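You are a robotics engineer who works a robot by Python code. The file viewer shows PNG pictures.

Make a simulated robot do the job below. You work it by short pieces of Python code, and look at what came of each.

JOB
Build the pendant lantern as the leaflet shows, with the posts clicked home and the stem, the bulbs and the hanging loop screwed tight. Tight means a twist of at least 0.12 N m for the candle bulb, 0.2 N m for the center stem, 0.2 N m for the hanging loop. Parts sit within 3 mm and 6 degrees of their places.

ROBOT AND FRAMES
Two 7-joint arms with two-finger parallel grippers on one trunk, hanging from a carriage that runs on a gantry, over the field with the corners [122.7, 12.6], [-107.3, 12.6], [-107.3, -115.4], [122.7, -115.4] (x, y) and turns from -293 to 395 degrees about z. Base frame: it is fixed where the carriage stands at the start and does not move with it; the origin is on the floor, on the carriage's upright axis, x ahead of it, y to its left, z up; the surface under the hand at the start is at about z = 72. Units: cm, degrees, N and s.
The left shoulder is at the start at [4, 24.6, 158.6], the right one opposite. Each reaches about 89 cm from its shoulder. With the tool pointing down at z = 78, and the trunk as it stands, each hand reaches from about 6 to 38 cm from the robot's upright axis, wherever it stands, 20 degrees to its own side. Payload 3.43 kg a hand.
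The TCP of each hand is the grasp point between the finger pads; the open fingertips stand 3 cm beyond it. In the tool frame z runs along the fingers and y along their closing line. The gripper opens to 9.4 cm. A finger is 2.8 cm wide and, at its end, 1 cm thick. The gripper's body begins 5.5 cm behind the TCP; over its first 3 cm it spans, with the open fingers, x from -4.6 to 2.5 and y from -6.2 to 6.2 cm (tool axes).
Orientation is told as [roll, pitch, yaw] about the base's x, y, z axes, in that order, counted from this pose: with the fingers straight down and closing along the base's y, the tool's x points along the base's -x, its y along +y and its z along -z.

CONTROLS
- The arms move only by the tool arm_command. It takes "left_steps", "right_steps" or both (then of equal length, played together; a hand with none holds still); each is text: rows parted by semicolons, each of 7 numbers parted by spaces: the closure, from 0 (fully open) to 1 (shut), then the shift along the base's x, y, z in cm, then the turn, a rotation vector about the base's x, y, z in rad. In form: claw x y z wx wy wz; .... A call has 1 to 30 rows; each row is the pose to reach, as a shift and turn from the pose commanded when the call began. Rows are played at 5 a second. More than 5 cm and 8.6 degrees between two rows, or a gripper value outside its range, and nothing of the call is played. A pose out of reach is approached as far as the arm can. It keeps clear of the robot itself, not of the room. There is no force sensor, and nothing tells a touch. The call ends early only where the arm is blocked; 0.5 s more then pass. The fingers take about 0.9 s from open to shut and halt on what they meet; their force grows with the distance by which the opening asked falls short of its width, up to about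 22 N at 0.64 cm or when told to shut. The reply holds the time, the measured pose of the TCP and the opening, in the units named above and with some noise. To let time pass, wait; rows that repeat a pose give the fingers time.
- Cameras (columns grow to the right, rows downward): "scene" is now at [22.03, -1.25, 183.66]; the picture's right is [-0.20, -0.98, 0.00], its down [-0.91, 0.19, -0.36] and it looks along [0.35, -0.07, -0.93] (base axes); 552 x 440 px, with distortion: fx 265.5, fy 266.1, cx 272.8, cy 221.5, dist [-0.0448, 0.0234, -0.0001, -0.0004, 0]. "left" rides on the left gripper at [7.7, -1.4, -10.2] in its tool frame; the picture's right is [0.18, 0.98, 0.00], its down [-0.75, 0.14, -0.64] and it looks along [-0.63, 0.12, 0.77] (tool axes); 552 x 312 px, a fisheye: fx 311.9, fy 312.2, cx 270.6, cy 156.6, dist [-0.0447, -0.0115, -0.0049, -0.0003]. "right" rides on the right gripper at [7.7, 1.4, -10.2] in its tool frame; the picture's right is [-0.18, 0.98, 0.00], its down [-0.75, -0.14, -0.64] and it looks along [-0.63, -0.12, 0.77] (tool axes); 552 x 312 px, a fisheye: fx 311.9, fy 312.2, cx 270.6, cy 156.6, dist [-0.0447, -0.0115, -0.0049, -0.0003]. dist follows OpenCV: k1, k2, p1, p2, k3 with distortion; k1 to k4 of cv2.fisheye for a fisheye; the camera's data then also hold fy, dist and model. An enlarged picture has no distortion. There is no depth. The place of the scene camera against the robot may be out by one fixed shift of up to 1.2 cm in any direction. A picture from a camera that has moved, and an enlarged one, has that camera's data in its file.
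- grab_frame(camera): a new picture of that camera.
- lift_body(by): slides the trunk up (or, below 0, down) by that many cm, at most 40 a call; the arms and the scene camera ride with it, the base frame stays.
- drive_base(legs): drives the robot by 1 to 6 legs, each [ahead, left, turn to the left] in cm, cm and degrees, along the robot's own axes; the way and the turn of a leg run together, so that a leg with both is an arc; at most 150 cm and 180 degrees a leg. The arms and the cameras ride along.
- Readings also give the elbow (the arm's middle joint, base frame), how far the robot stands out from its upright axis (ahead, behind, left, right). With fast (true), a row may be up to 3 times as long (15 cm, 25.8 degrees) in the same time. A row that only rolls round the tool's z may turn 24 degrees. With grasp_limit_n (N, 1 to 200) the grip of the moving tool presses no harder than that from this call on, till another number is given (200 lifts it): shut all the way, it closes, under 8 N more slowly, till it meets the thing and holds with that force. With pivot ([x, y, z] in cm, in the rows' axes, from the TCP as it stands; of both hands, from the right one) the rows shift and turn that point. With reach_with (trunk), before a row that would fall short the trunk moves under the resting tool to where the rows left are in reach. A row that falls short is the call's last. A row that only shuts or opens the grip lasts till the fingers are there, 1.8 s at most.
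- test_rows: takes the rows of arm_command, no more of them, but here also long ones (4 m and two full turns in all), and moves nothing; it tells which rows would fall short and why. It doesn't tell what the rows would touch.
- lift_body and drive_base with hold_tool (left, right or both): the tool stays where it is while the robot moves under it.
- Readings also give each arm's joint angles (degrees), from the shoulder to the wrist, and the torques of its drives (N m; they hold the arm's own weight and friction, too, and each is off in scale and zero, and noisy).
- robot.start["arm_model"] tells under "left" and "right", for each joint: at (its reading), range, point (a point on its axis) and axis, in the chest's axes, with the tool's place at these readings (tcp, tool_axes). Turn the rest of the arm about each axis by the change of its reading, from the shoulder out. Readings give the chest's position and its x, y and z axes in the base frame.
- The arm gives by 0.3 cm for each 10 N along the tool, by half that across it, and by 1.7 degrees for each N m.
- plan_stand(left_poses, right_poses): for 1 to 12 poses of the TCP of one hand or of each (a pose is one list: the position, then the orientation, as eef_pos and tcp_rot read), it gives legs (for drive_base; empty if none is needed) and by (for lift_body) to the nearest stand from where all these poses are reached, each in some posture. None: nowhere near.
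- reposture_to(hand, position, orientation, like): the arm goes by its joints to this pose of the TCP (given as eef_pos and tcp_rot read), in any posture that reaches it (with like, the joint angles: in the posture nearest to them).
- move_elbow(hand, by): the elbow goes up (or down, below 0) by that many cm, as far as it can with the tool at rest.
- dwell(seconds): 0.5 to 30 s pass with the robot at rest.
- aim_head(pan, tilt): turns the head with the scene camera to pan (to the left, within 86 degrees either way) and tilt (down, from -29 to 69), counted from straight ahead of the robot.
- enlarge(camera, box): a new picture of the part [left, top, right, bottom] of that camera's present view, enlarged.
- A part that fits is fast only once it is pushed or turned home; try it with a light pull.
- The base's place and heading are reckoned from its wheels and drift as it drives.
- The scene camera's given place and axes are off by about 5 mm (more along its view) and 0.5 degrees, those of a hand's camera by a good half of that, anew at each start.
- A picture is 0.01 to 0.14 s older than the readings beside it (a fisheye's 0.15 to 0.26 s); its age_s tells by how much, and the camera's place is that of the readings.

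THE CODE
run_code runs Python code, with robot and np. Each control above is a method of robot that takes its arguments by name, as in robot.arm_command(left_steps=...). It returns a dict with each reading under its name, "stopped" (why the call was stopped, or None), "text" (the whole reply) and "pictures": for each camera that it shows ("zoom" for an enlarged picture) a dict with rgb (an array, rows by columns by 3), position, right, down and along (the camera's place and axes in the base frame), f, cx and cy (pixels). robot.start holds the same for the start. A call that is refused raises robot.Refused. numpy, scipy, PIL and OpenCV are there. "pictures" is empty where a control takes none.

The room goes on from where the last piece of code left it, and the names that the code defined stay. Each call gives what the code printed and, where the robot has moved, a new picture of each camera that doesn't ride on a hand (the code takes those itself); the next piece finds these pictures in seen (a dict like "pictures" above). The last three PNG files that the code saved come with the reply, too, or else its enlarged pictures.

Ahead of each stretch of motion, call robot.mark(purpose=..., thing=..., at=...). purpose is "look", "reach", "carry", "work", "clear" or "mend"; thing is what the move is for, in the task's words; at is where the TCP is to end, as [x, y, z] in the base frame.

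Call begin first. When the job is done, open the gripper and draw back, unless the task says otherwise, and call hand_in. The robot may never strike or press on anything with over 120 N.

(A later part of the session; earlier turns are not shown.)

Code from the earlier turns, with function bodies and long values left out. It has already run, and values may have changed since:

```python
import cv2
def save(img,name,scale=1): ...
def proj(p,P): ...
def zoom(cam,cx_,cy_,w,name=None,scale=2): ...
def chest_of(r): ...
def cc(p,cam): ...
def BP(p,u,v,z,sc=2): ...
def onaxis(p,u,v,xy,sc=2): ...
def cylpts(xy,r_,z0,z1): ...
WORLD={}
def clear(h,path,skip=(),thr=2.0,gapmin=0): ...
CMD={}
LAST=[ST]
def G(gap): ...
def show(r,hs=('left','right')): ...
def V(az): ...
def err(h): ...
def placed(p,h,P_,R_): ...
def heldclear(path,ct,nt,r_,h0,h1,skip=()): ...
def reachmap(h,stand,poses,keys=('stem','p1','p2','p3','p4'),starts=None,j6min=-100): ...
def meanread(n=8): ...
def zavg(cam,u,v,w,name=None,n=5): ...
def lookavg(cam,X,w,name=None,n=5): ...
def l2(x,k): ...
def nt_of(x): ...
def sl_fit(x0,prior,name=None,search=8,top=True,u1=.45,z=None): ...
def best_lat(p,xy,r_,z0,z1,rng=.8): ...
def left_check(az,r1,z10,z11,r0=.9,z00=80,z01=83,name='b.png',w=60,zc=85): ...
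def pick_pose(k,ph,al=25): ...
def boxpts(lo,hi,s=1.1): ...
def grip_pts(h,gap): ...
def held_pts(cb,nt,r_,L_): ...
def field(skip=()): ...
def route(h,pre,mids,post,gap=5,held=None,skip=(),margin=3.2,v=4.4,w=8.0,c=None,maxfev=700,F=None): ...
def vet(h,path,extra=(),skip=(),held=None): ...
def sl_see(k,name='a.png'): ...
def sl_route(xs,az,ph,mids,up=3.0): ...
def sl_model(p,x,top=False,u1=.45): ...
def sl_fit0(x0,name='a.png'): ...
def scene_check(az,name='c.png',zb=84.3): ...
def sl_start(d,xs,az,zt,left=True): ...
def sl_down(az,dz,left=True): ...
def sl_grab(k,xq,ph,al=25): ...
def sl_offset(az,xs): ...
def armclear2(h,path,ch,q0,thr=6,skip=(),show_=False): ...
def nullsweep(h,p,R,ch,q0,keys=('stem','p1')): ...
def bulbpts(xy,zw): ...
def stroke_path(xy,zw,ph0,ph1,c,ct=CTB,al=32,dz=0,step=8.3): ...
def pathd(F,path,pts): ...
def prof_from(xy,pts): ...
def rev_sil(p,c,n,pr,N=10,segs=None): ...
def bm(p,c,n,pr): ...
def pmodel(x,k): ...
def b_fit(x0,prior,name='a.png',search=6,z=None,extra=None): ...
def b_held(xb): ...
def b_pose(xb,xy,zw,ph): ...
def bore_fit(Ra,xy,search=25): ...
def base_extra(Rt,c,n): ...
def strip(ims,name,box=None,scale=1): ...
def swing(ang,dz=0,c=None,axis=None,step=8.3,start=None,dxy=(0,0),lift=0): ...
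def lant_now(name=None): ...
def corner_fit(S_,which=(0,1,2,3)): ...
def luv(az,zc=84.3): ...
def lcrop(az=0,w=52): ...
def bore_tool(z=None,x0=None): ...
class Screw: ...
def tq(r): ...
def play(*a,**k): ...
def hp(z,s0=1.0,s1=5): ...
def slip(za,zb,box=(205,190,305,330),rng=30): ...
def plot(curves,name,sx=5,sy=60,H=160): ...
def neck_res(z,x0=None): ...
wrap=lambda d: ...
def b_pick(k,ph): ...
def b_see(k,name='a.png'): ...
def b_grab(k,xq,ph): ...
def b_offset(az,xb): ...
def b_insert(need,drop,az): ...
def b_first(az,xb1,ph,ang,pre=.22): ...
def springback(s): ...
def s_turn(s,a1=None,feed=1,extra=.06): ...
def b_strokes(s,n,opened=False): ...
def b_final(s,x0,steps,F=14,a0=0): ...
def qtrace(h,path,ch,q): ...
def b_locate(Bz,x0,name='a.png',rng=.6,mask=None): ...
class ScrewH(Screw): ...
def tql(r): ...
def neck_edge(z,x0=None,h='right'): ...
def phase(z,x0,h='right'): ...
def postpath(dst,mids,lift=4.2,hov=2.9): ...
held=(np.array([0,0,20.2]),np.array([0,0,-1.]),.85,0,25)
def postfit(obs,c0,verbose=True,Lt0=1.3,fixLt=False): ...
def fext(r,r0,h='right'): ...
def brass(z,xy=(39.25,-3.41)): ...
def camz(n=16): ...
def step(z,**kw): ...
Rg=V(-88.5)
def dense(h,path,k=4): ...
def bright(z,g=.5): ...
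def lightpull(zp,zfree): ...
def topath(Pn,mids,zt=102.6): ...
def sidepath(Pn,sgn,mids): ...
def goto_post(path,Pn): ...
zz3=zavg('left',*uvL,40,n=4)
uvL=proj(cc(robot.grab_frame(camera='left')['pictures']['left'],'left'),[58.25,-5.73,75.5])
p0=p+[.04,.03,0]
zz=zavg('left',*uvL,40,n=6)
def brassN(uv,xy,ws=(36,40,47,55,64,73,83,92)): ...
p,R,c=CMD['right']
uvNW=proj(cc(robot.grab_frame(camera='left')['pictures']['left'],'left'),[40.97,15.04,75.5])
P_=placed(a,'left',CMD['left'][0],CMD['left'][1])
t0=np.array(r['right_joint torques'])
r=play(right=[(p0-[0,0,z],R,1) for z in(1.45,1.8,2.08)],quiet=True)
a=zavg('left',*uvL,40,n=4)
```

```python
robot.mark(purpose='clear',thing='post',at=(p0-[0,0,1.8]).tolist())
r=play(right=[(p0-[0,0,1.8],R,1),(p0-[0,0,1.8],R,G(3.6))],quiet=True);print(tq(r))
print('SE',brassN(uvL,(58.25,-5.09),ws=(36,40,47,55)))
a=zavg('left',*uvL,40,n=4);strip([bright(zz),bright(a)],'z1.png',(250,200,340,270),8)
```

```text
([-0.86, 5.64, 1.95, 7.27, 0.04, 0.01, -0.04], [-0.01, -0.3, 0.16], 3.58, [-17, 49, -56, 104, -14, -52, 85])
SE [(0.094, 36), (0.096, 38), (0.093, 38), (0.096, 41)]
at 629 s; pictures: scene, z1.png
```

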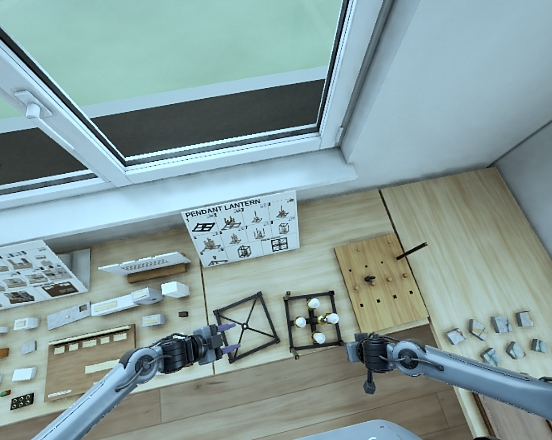

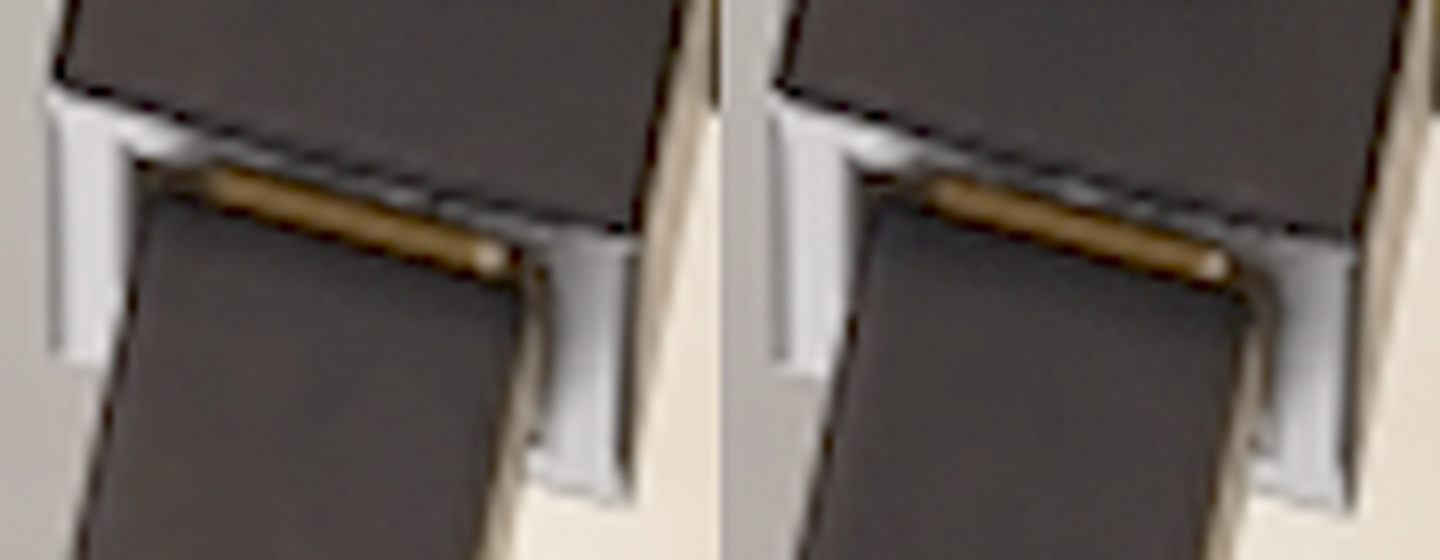

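```python
WORLD['postSE']=np.r_[cylpts((58.33,-5.25),.8,74,96.6),cylpts((58.33,-5.25),.3,97,98.3)]
P4=np.array([91.45,21.5,92.75])
path=sidepath(P4,-1,[(63.5,1.2,96.2),(76,7.5,96.3),(88.8,14.3,95.6)])
print(clear('right',dense('right',path)[4:-4],thr=2.5),vet('right',path));print(np.array([q[0] for q in path]).round(1).tolist())
print(qtrace('right',path,chest_of(LAST[0]),LAST[0]['right_joint angles']).round()[::2])
```

```text
13 rows {'postSE': (1.02, 'f2', 0), 'p4': (0.35, 'body', 12)} ({}, [28.0, 41.0, -44.0, 25.0, -50.0, -12.0, 49.0], 0.0) 
every row is in reach
{'postSE': (1.08, 'f1', 0), 'p4': (0.73, 'f2', 42)} True
[[58.5, -3.7, 94.8], [59.2, -1.3, 95.8], [62.8, 0.8, 96.2], [66.6, 2.8, 96.2], [70.3, 4.7, 96.3], [74.1, 6.5, 96.3], [77.9, 8.4, 96.3], [81.7, 10.2, 96.2], [85.5, 12.0, 95.9], [88.9, 14.4, 95.6], [91.5, 17.5, 94.4], [91.5, 20.1, 93.6], [91.4, 21.5, 92.8]]
[[-17.  49. -53. 105. -20. -53.  87.]
 [-15.  53. -45. 105. -33. -49.  92.]
 [-12.  58. -41.  99. -39. -39.  90.]
 [ -8.  60. -38.  90. -43. -29.  85.]
 [ -1.  60. -37.  75. -46. -20.  75.]
 [ 15.  52. -40.  48. -51. -15.  59.]
 [ 28.  41. -44.  25. -50. -12.  49.]]
at 629 s; pictures: scene
```

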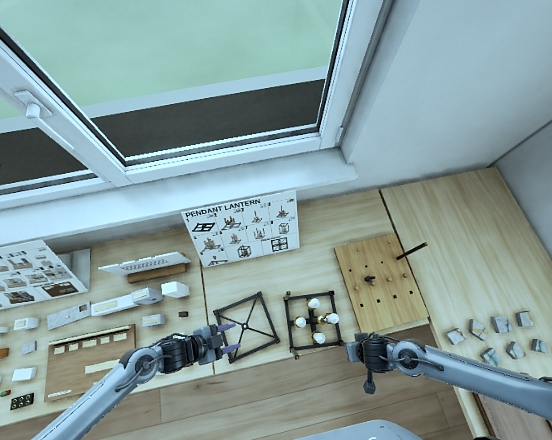

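```python
robot.mark(purpose='reach',thing='post',at=P4.tolist())
r=play(right=path,quiet=True);print(tq(r));show(r,['right'])
a=robot.grab_frame(camera='right')['pictures']['right'];save(a['rgb'],'r.png',2)
z2=zoom('right',271,25,55,'z2.png');PG=placed(z2,'right',CMD['right'][0],CMD['right'][1])
print('SE',brassN(uvL,(58.25,-5.09),ws=(36,47)))
```

```text
([8.2, 9.48, 3.22, 2.07, 0.09, -0.2, 0.02], [-0.11, -0.12, 0.2], 2.97, [29, 42, -46, 25, -50, -11, 50])
r t 632.4 pos [91.34, 21.38, 92.95] err [-0.11 -0.12  0.2 ] [-0.4   0.19 -0.6 ] gap 2.97 q [28.8, 41.7, -46.3, 24.8, -50.5, -11.2, 50.3] tau [8.2, 9.48, 3.22, 2.07, 0.09, -0.2, 0.02]
SE [(0.095, 38), (0.093, 37)]
at 632 s; pictures: scene, r.png, z2.png
```

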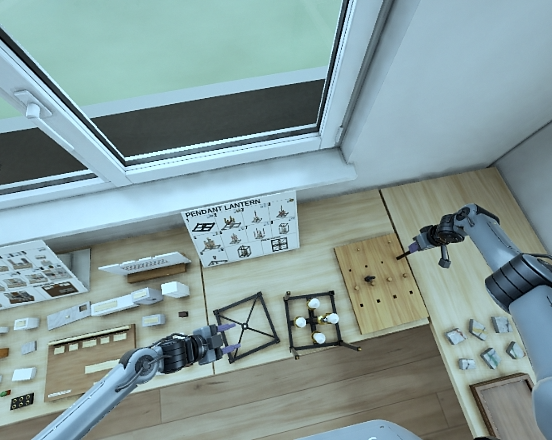

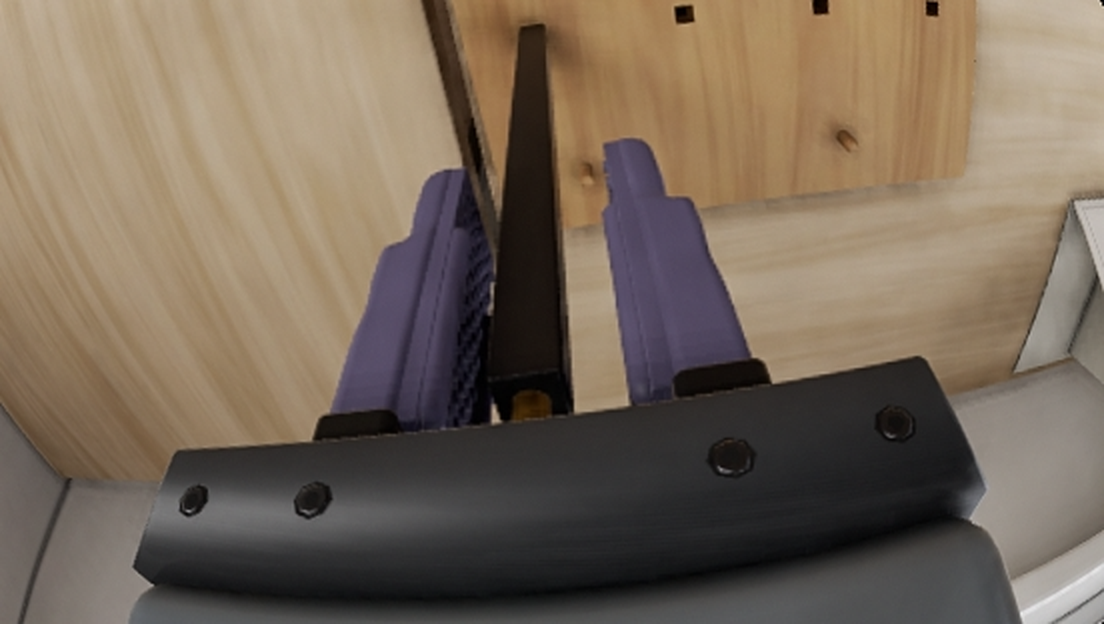

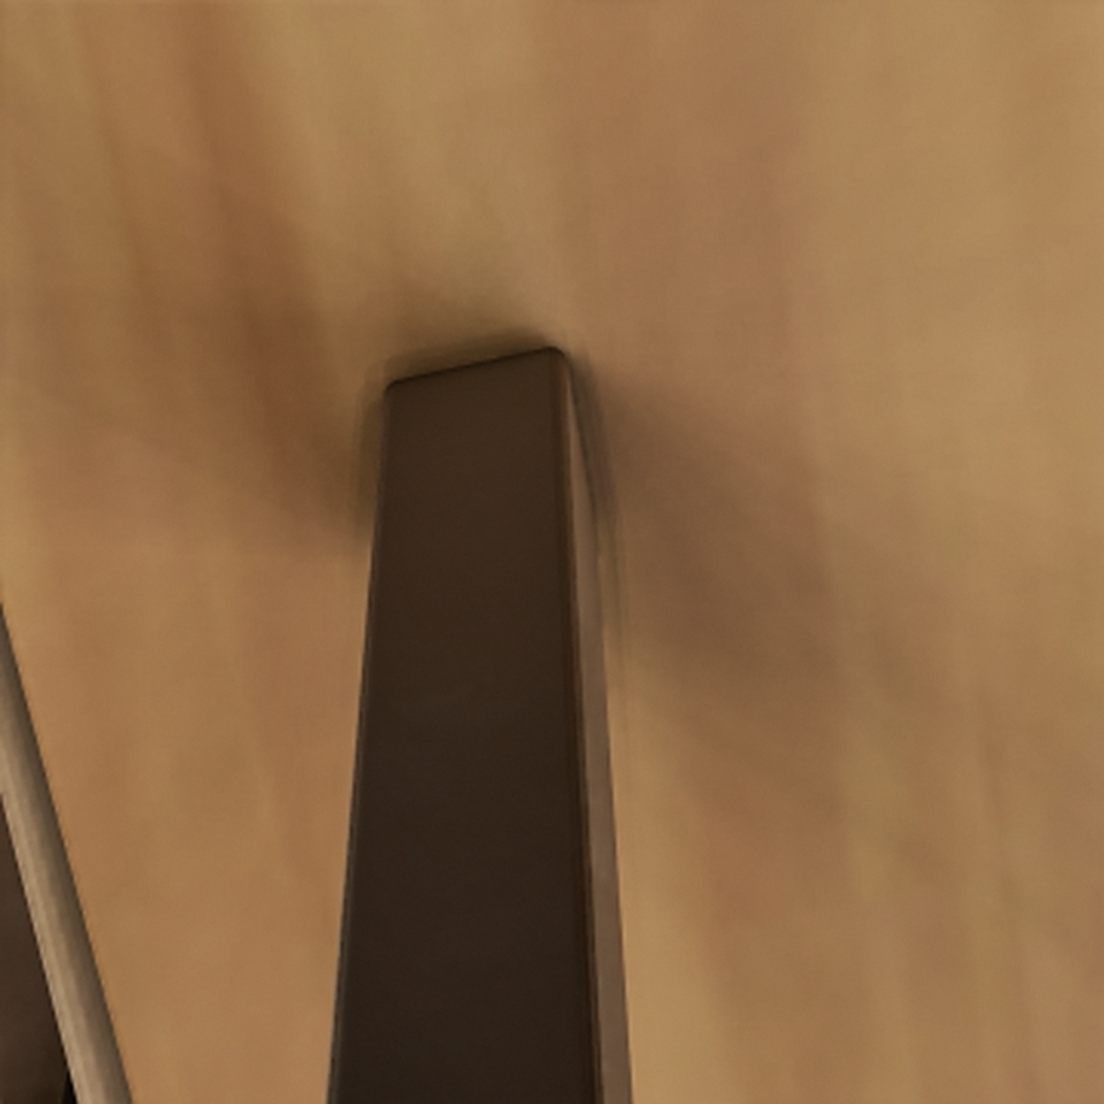

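```python
Pg=CMD['right'][0]+[.22,0,0]
r=play(right=[(Pg,Rg,1.0)],quiet=True,grasp_limit_n=14);print(tq(r))
assert 1.0<r['right_finger_gap']<1.35
WORLD.pop('p4',None)
path=postpath((60.1,13.25),[(85,21.7),(75,21.3),(65,17.3)],lift=4.0,hov=2.6)
print(np.array([q[0] for q in path]).round(1).tolist())
okk=vet('right',path,extra=[(path[-1][0]-[0,0,3],path[-1][1],1)],held=held);hc=heldclear(path,*held,skip=('corners','base','board','g3','g2','g1','g4'));print(hc)
assert okk and hc[0]>1.8
robot.mark(purpose='carry',thing='post',at=[60.15,13.7,93.3])
r=play(right=path,quiet=True);print(tq(r))
zr=zoom('right',272,30,60,'z1.png')
uvL=proj(cc(robot.grab_frame(camera='left')['pictures']['left'],'left'),[59.99,13.28,77.5])
zl=zoom('left',*uvL,70,'z2.png')
```

```text
([8.86, 8.98, 3.07, 1.79, -0.03, 0.03, -0.09], [0.13, -0.11, 0.18], 1.18, [29, 42, -46, 24, -50, -11, 50])
[[91.7, 21.5, 93.6], [91.4, 21.5, 95.5], [87.6, 21.7, 96.6], [83.7, 21.7, 96.8], [79.7, 21.6, 96.8], [75.7, 21.4, 96.8], [71.9, 20.6, 96.8], [68.2, 19.0, 96.8], [64.7, 17.2, 96.7], [61.6, 14.9, 96.0], [60.2, 13.7, 95.4]]
11 rows {} ({}, [3.0, 40.0, -43.0, 89.0, -51.0, -50.0, 98.0], 0.0) (0.75, 'corners', 8)
every row is in reach
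(3.87, 'loop', 5)
([5.26, 5.46, 5.04, 6.86, -0.01, 0.0, -0.04], [-0.03, -0.1, 0.23], 1.18, [4, 40, -45, 90, -52, -49, 100])
at 637 s; pictures: scene, z1.png, z2.png
```

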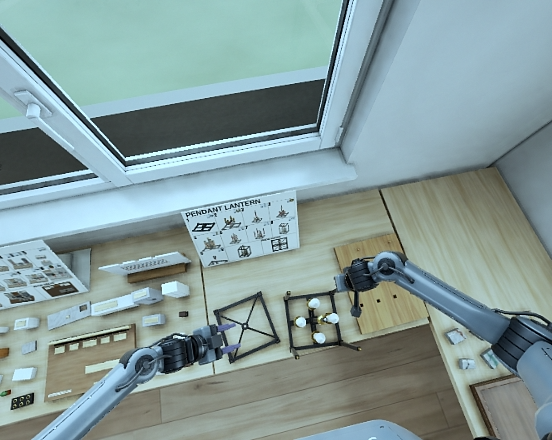

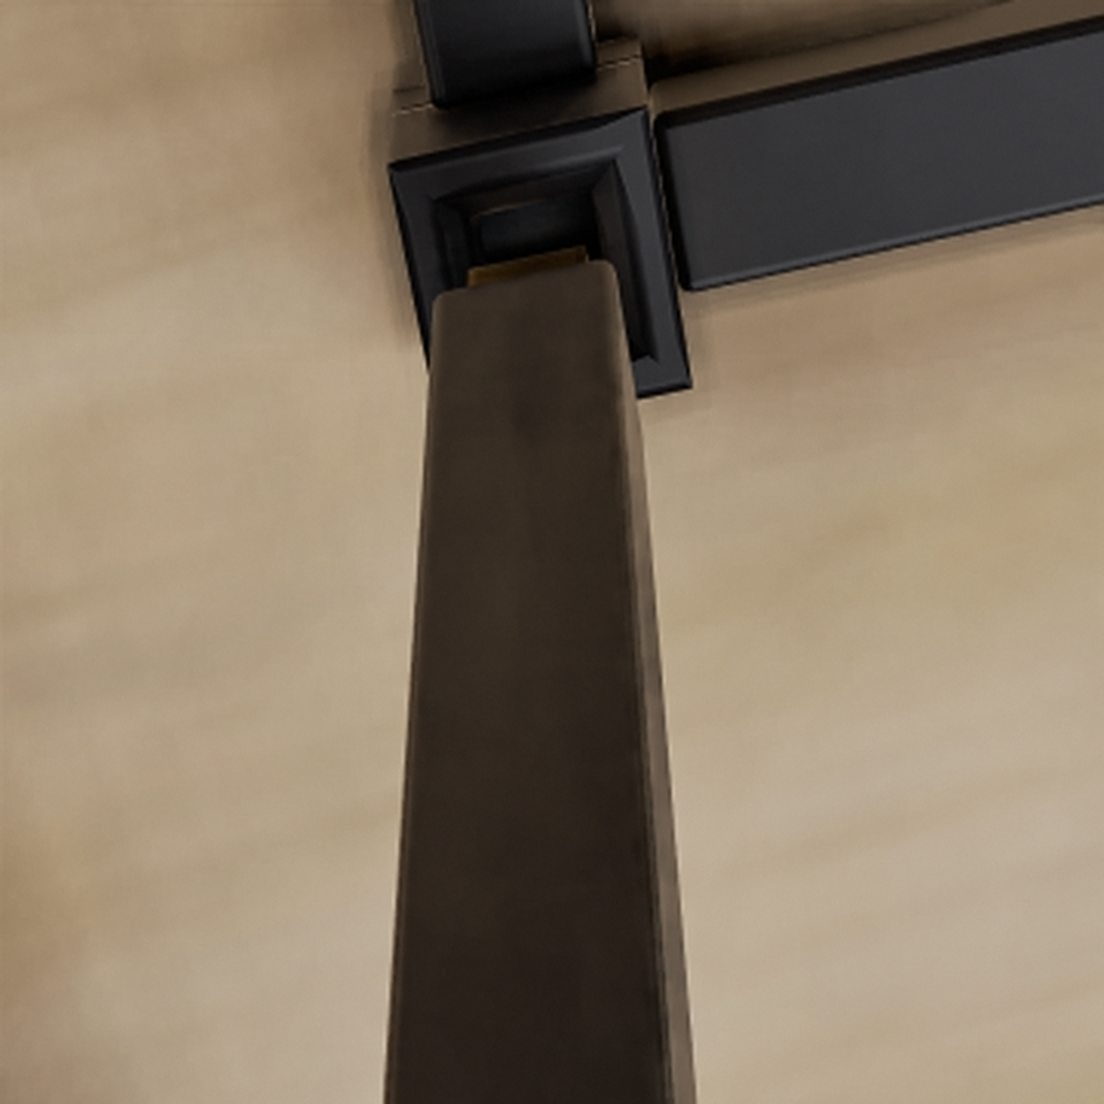

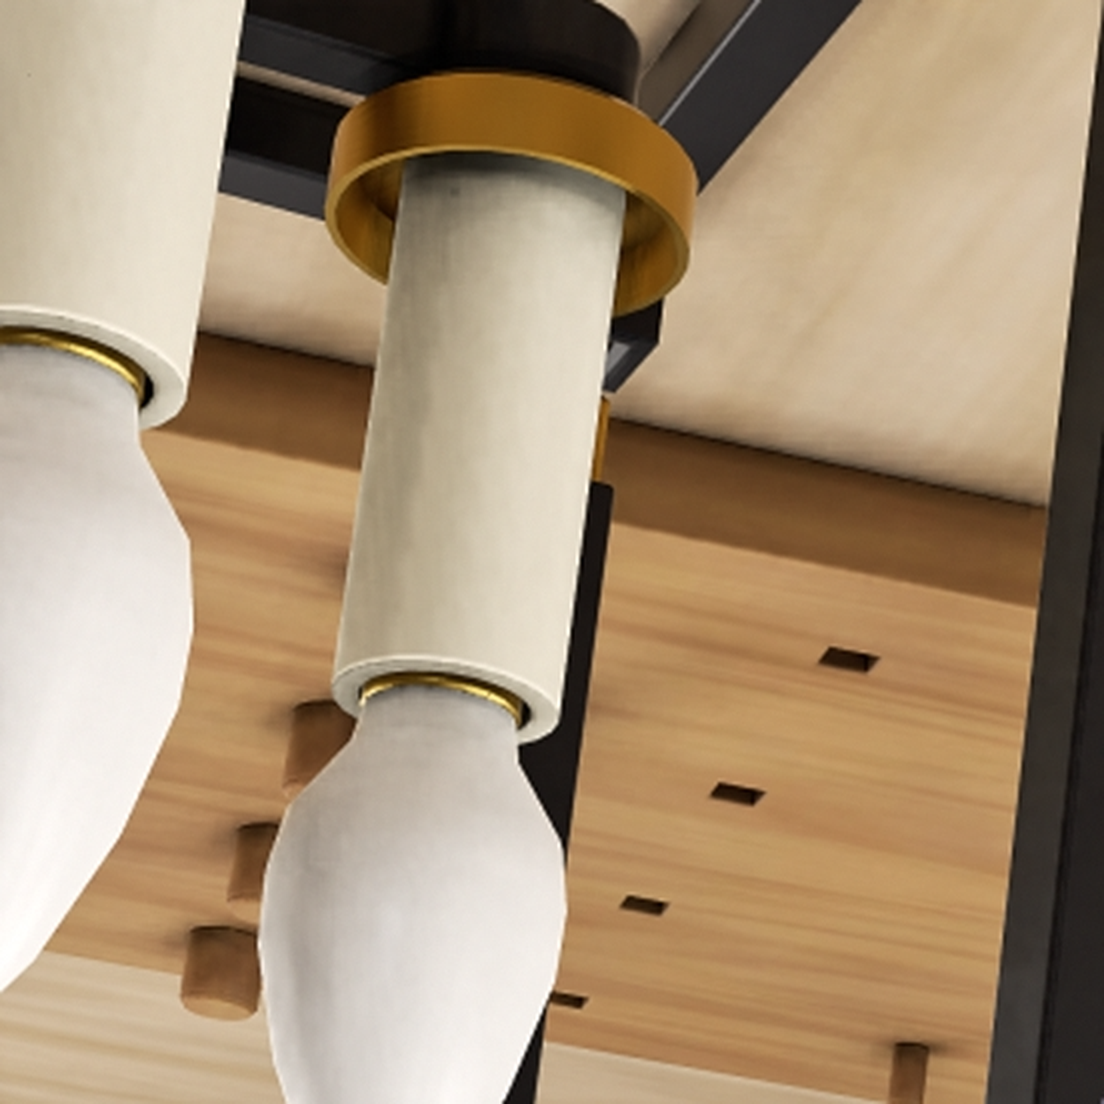

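```python
ZR=placed(zr,'right',CMD['right'][0],CMD['right'][1]);ZL=placed(zl,'left',CMD['left'][0],CMD['left'][1])
x=postfit([(ZR,[('b',1,-1,388,163),('b',-1,-1,646,106),('b',-1,1,692,388),('s',1,-1,434,294),('s',-1,-1,613,257),('t',1,-1,467,270),('t',-1,-1,587,244)]),
 (ZL,[('b',-1,1,659,340),('s',-1,1,614,486),('t',-1,1,610,399)])],(60,13.5),fixLt=True)
print(CMD['right'][0])
```

```text
dx dy zs Lt wb ws wt yaw [ 0.04  0.07 76.44  1.3   1.79  1.17  0.8   0.02] socket [60.03 13.61 60.04 13.86] res 1.9
[60.15 13.7  95.35]
at 637 s; pictures: none, as the robot has not moved
```

```python
p,R,c=CMD['right'];p0=p+[-.04,-.06,0];t0=np.array(LAST[0]['right_joint torques'])
uvNE=proj(ZL and cc(robot.grab_frame(camera='left')['pictures']['left'],'left'),[59.99,13.9,74.4])
r=play(right=[(p0-[0,0,z],R,1) for z in(.3,.8,1.4)],quiet=True);print(tq(r),fext(r,t0).round(1))
za=zavg('left',*uvNE,24,n=3)
assert err('right')[2]<.42
robot.mark(purpose='work',thing='post',at=(p0-[0,0,2.55]).tolist())
r=play(right=[(p0-[0,0,z],R,1) for z in(1.9,2.3,2.55)],quiet=True);print(tq(r),fext(r,t0).round(1))
zz=zavg('left',*uvNE,24,n=8);zr=zavg('right',272,30,60,n=5);ztop=zavg('right',270,190,70,n=3);cz1=camz()
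strip([bright(za),bright(zz)],'z1.png',(170,150,400,380),3);save(bright(zr),'z2.png',2)
```

```text
([5.57, 4.68, 4.61, 7.01, 0.0, -0.08, 0.04], [-0.03, -0.1, 0.3], 1.18, [5, 40, -47, 87, -49, -47, 98]) [ 1.9 -1.   0.6  0.4  0.5  0.1]
([3.88, 4.38, 3.16, 3.29, 0.42, 0.17, -0.19], [0.01, 0.01, 0.72], 1.19, [6, 39, -48, 86, -47, -47, 97]) [ 1.6 -5.9 18.5  1.   0.1 -0.2]
at 638 s; pictures: scene, z1.png, z2.png
```

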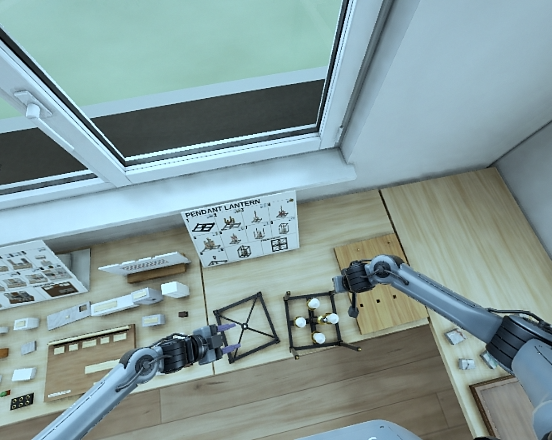

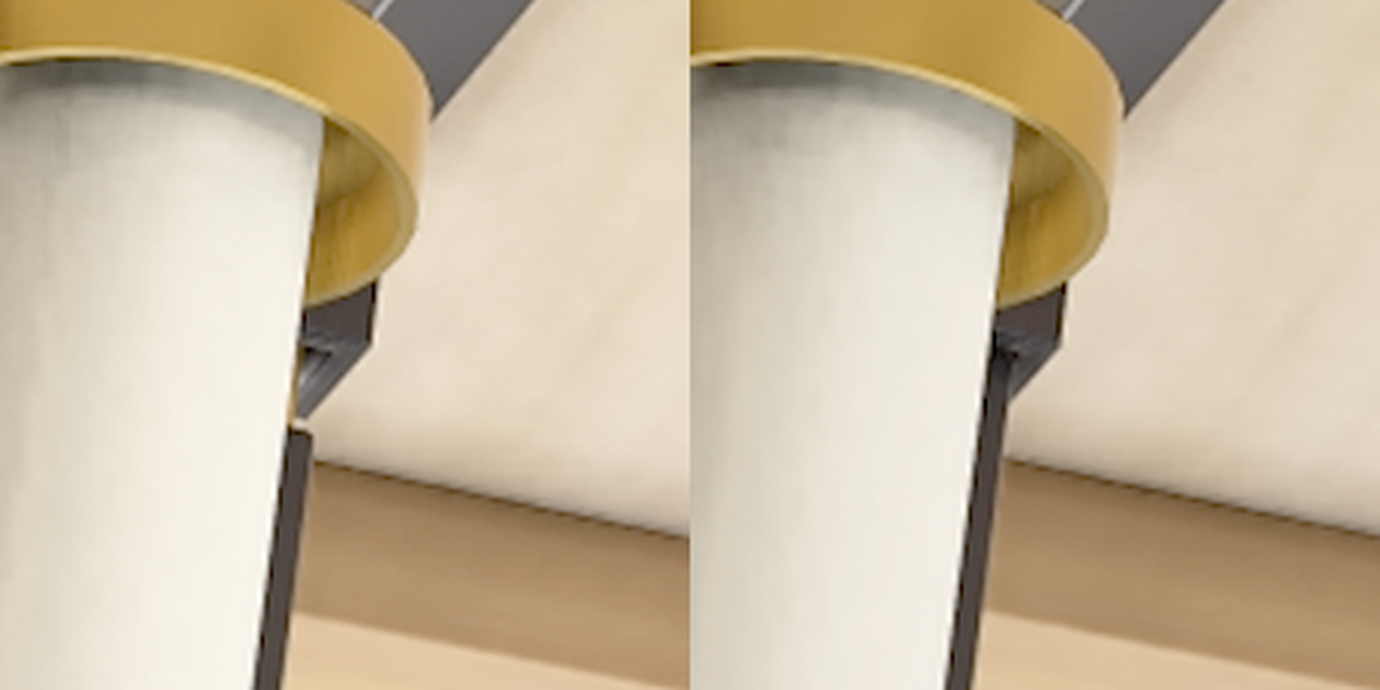

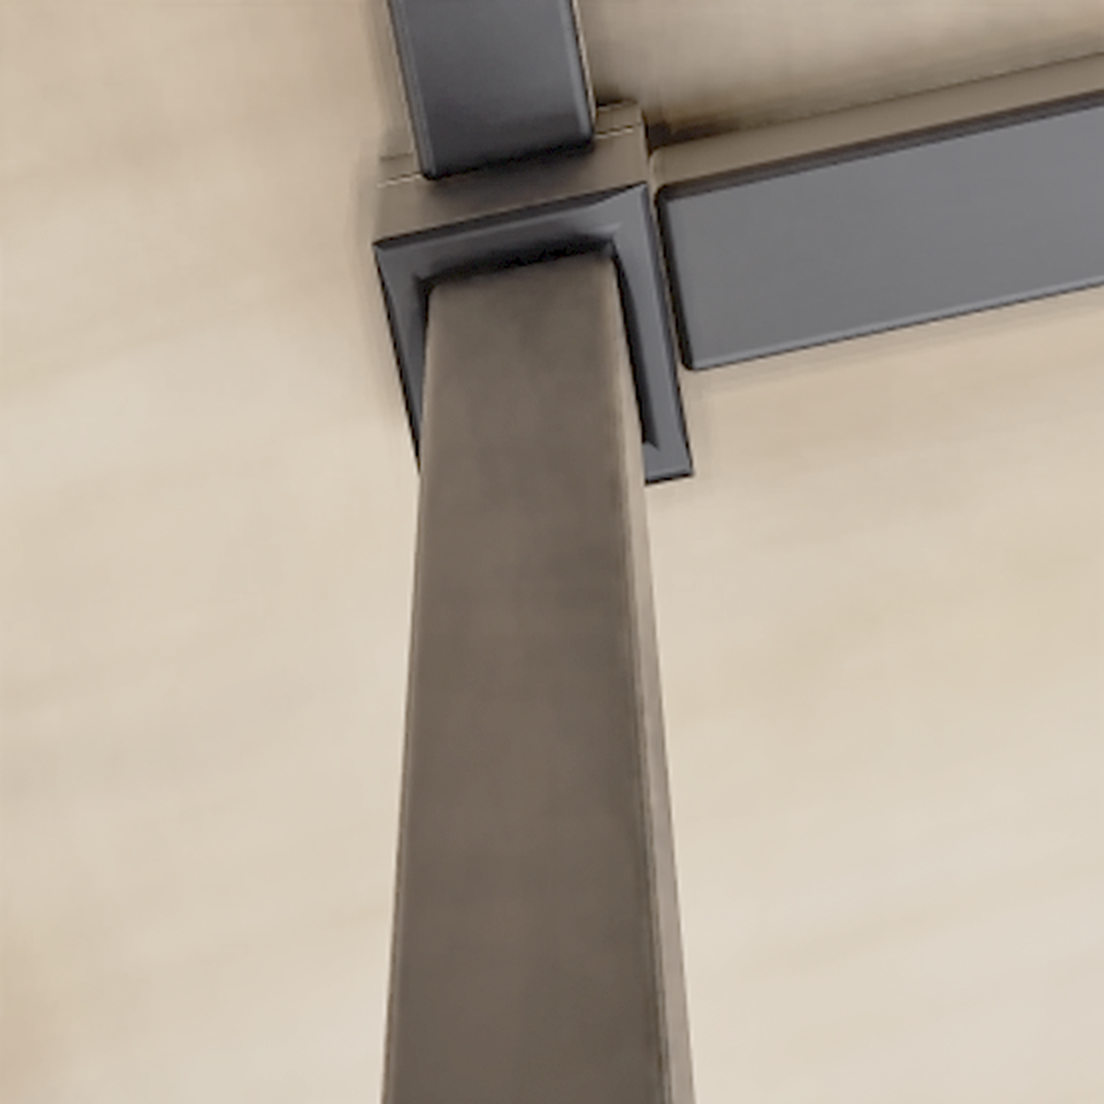

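```python
robot.mark(purpose='clear',thing='post',at=(p0-[0,0,2.25]).tolist())
r=play(right=[(p0-[0,0,2.25],R,1),(p0-[0,0,2.25],R,G(3.6))],quiet=True);print(tq(r))
zz2=zavg('left',*uvNE,24,n=8);zr2=zavg('right',272,30,60,n=5);ztop2=zavg('right',270,190,70,n=3);cz2=camz();print(cz1,cz2)
strip([bright(zz),bright(zz2)],'z1.png',(245,235,315,305),10);strip([bright(zr),bright(zr2)],'z2.png',(170,60,370,270),4);strip([bright(ztop),bright(ztop2)],'z3.png',None,1.4)
```

```text
([5.11, 4.61, 4.48, 6.53, -0.06, 0.0, -0.1], [-0.08, -0.09, 0.1], 3.6, [6, 39, -48, 85, -47, -47, 97])
[ 57.8    6.03 103.66] [ 57.72   6.05 103.41]
at 639 s; pictures: scene, z1.png, z2.png, z3.png
```

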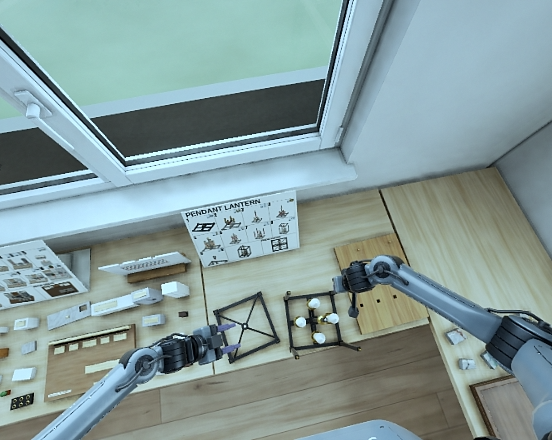

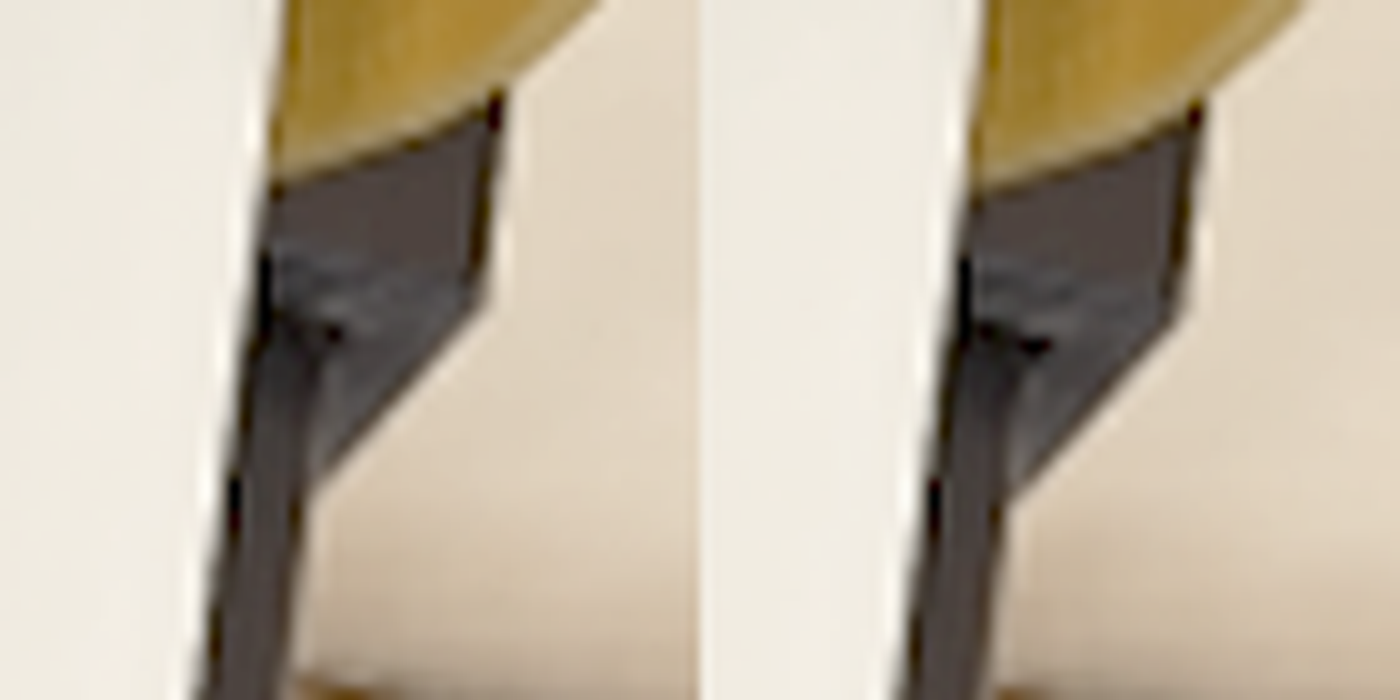

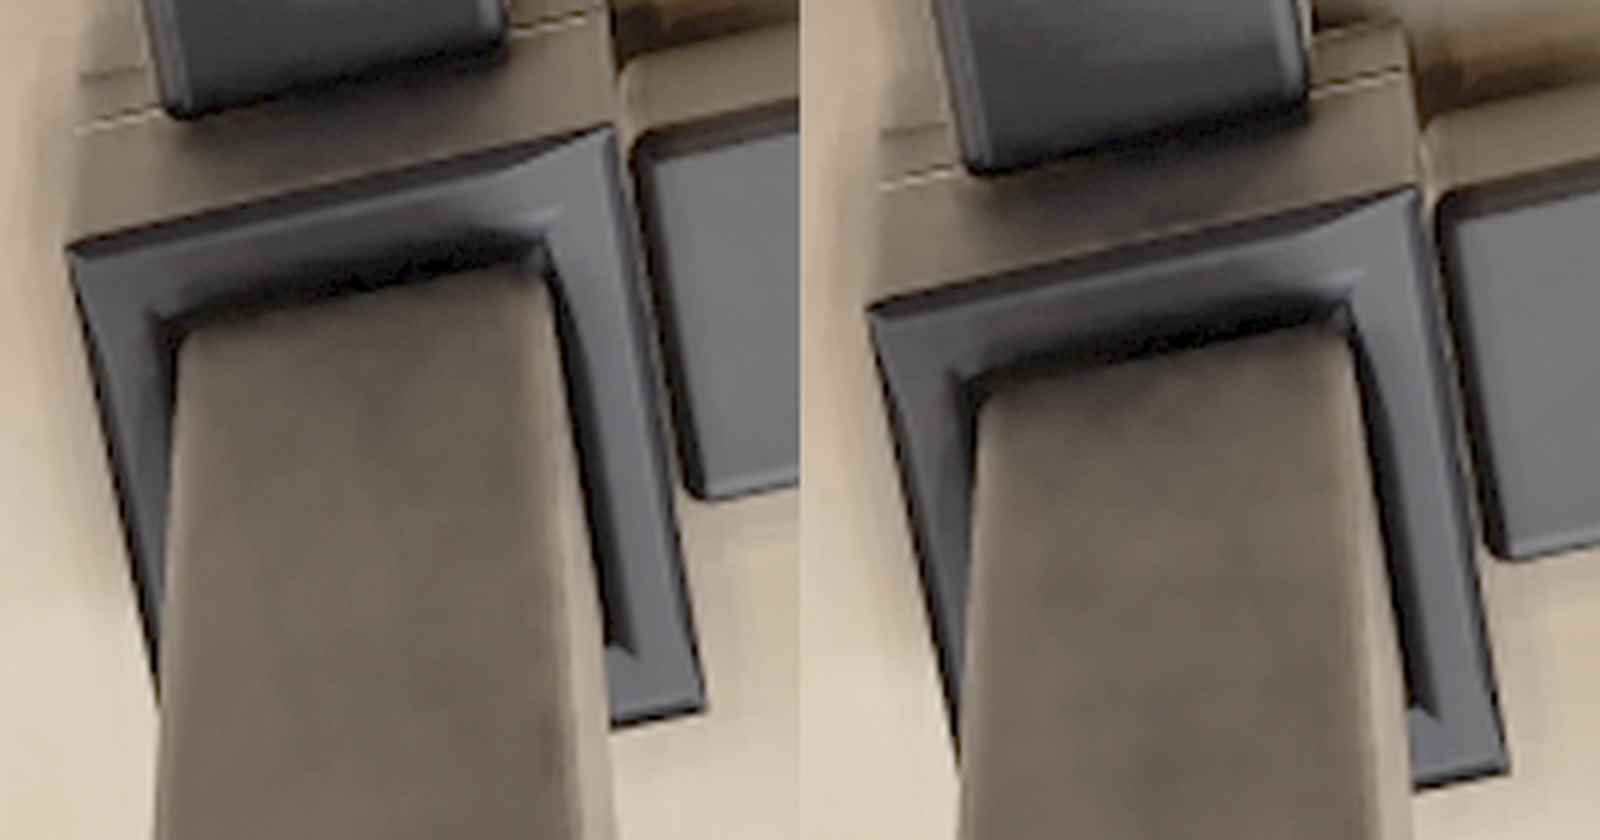

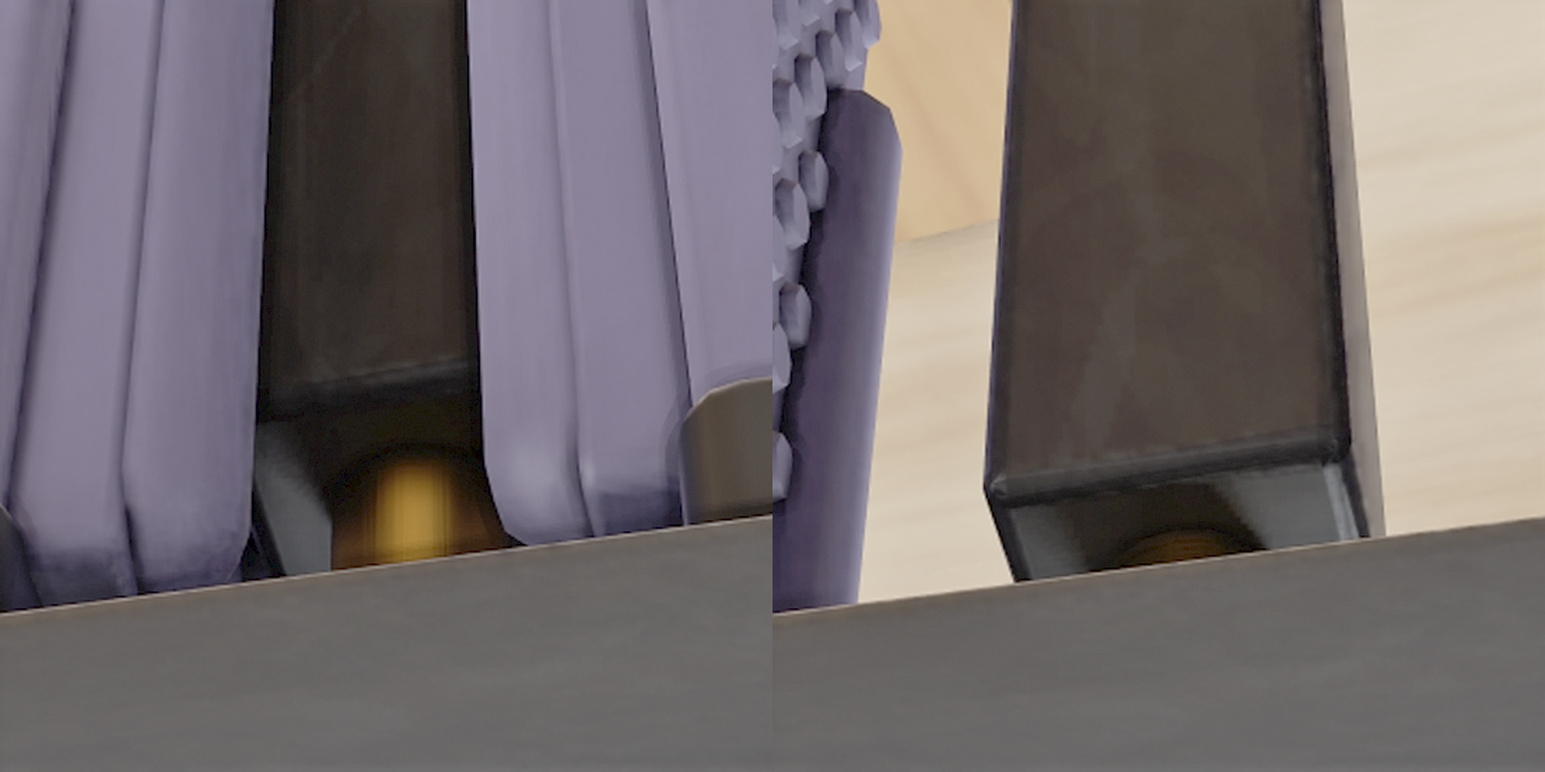

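```python
WORLD['postNE']=np.r_[cylpts((60.1,13.65),.8,74,96.6),cylpts((60.1,13.65),.3,97,98.3)]
St=cc(lookavg('scene',[23.4,8.14,75],92,'z1.png',n=5),'scene')
Sh=cc(lookavg('scene',[23.4,8.14,77],30,'z2.png',n=5),'scene')
a=robot.grab_frame(camera='right')['pictures']['right'];save(a['rgb'],'r.png',2)
print(St['position'],robot.start['arm_model']['left']['range'],LAST[0]['left_joint angles'])
```

```text
[ 34.74   7.49 185.15] [[-66.0, 170.0], [-13, 147.0], [-147.0, 147.0], [2.0, 144.0], [-84.0, 84.0], [-115.0, 115.0], [-172.0, 172.0]] [-2.2, 47.8, -57.5, 95.7, -27.9, -7.3, 5.2]
at 639 s; pictures: z1.png, z2.png, r.png
```

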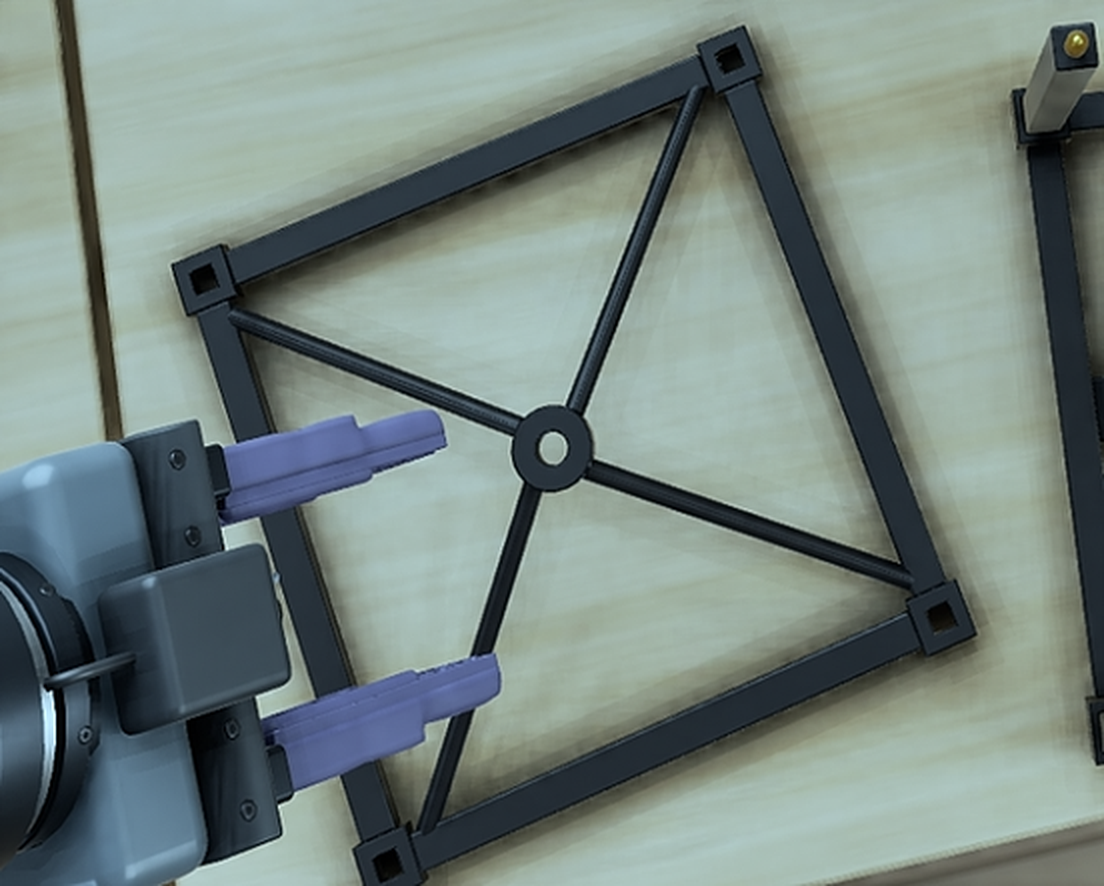

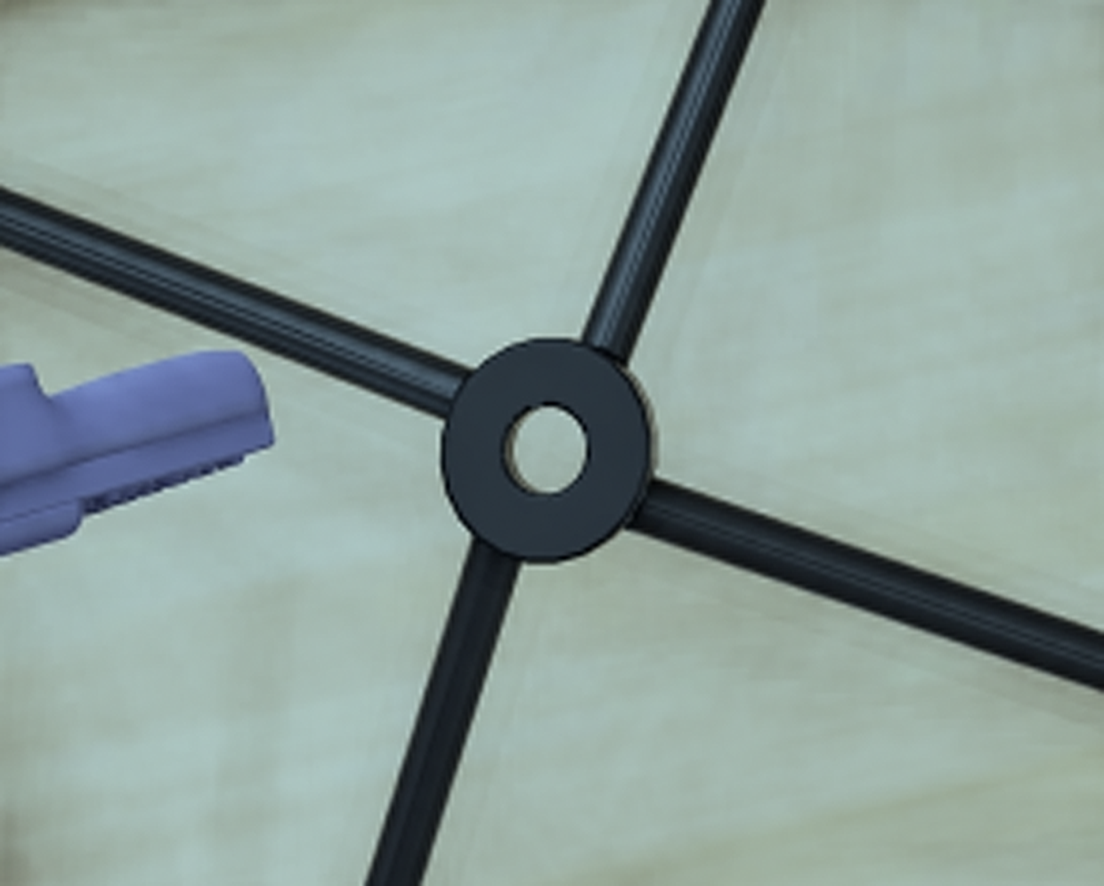

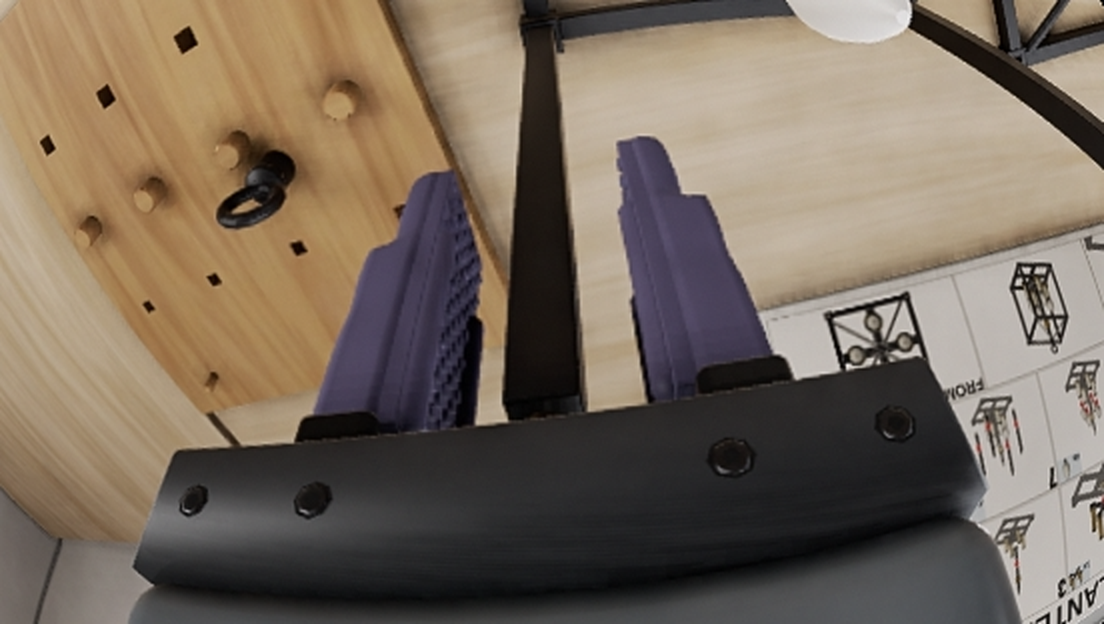

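```python
cs=dict(NE=(729,59),NW=(204,279),SE=(941,617),SW=(386,864))
TC={k:BP(St,*v,73.45) for k,v in cs.items()};print({k:v.round(2) for k,v in TC.items()});tc=np.mean(list(TC.values()),0);print(tc)
e=(TC['NE']-TC['NW']+TC['SE']-TC['SW'])/2;n=(TC['NE']-TC['SE']+TC['NW']-TC['SW'])/2;print(np.linalg.norm(e),np.linalg.norm(n),np.degrees(np.arctan2(e[1],e[0])),np.degrees(np.arctan2(-n[0],n[1])))
print('hub',onaxis(St,551,448,tc),[BP(Sh,*uv,77.5).round(2) for uv in((441,450),(650,450),(546,338),(546,563),(503,449),(591,449))])
print(chest_of(LAST[0]))
H0=np.array([23.45,8.3,78.6]);H1=np.array([49.7,4.85,103.2])
for stand in [(33.8,-15.1,160.5,89.6),(38,-15.1,160.5,89.6),(42,-15.1,160.5,89.6),(46,-15.1,160.5,89.6),(42,-12,160.5,89.6),(33.8,-15.1,160.5,75),(38,-15.1,160.5,80)]:
    out=[]
    for az in(10.3,100.3,190.3,280.3):
        m,Q=reachmap('left',stand,[(H0,V(az)),(H0+[0,0,28],V(az)),(H1+[0,0,4.5],V(az-15.65)),(H1,V(az-15.65))],keys=('stem',))
        out.append((az,m.round().astype(int).tolist()))
    print(stand,out)
```

```text
{'NE': array([31.06, 19.06, 73.45]), 'NW': array([12.41, 15.72, 73.45]), 'SE': array([34.42,  0.4 , 73.45]), 'SW': array([15.7 , -2.91, 73.45])}
[23.4   8.07 73.45]
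18.976870541415696 18.937142882319552 10.094353085588947 10.117581663741156
hub [23.4   8.05 77.94] [array([22.11,  8.3 , 77.5 ]), array([24.63,  7.77, 77.5 ]), array([23.6,  9.3, 77.5]), array([23.16,  6.77, 77.5 ]), array([22.86,  8.16, 77.5 ]), array([23.92,  7.93, 77.5 ])]
(array([ 33.76, -15.08, 160.46]), array([[ 0.01, -1.  ,  0.  ],
       [ 1.  ,  0.01, -0.  ],
       [ 0.  ,  0.  ,  1.  ]]))
(33.8, -15.1, 160.5, 89.6) [(10.3, [18, 25, 6, 6]), (100.3, [21, 20, 6, 6]), (190.3, [22, 25, 7, 6]), (280.3, [22, 25, 7, 6])]
(38, -15.1, 160.5, 89.6) [(10.3, [20, 26, 12, 12]), (100.3, [26, 18, 12, 12]), (190.3, [27, 25, 13, 12]), (280.3, [28, 26, 13, 12])]
(42, -15.1, 160.5, 89.6) [(10.3, [20, 24, 18, 16]), (100.3, [31, 12, 16, 17]), (190.3, [32, 20, 19, 18]), (280.3, [32, 25, 18, 18])]
(46, -15.1, 160.5, 89.6) [(10.3, [20, 18, 19, 21]), (100.3, [34, 14, 19, 22]), (190.3, [36, 17, 20, 23]), (280.3, [36, 20, 20, 23])]
(42, -12, 160.5, 89.6) [(10.3, [20, 21, 19, 17]), (100.3, [32, 12, 18, 20]), (190.3, [34, 21, 20, 20]), (280.3, [34, 22, 20, 20])]
(33.8, -15.1, 160.5, 75) [(10.3, [22, 23, 12, 12]), (100.3, [32, 22, 11, 12]), (190.3, [32, 22, 13, 11]), (280.3, [31, 24, 12, 12])]
(38, -15.1, 160.5, 80) [(10.3, [19, 22, 16, 15]), (100.3, [34, 18, 14, 16]), (190.3, [34, 22, 17, 16]), (280.3, [34, 23, 16, 16])]
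at 639 s; pictures: none, as the robot has not moved
```

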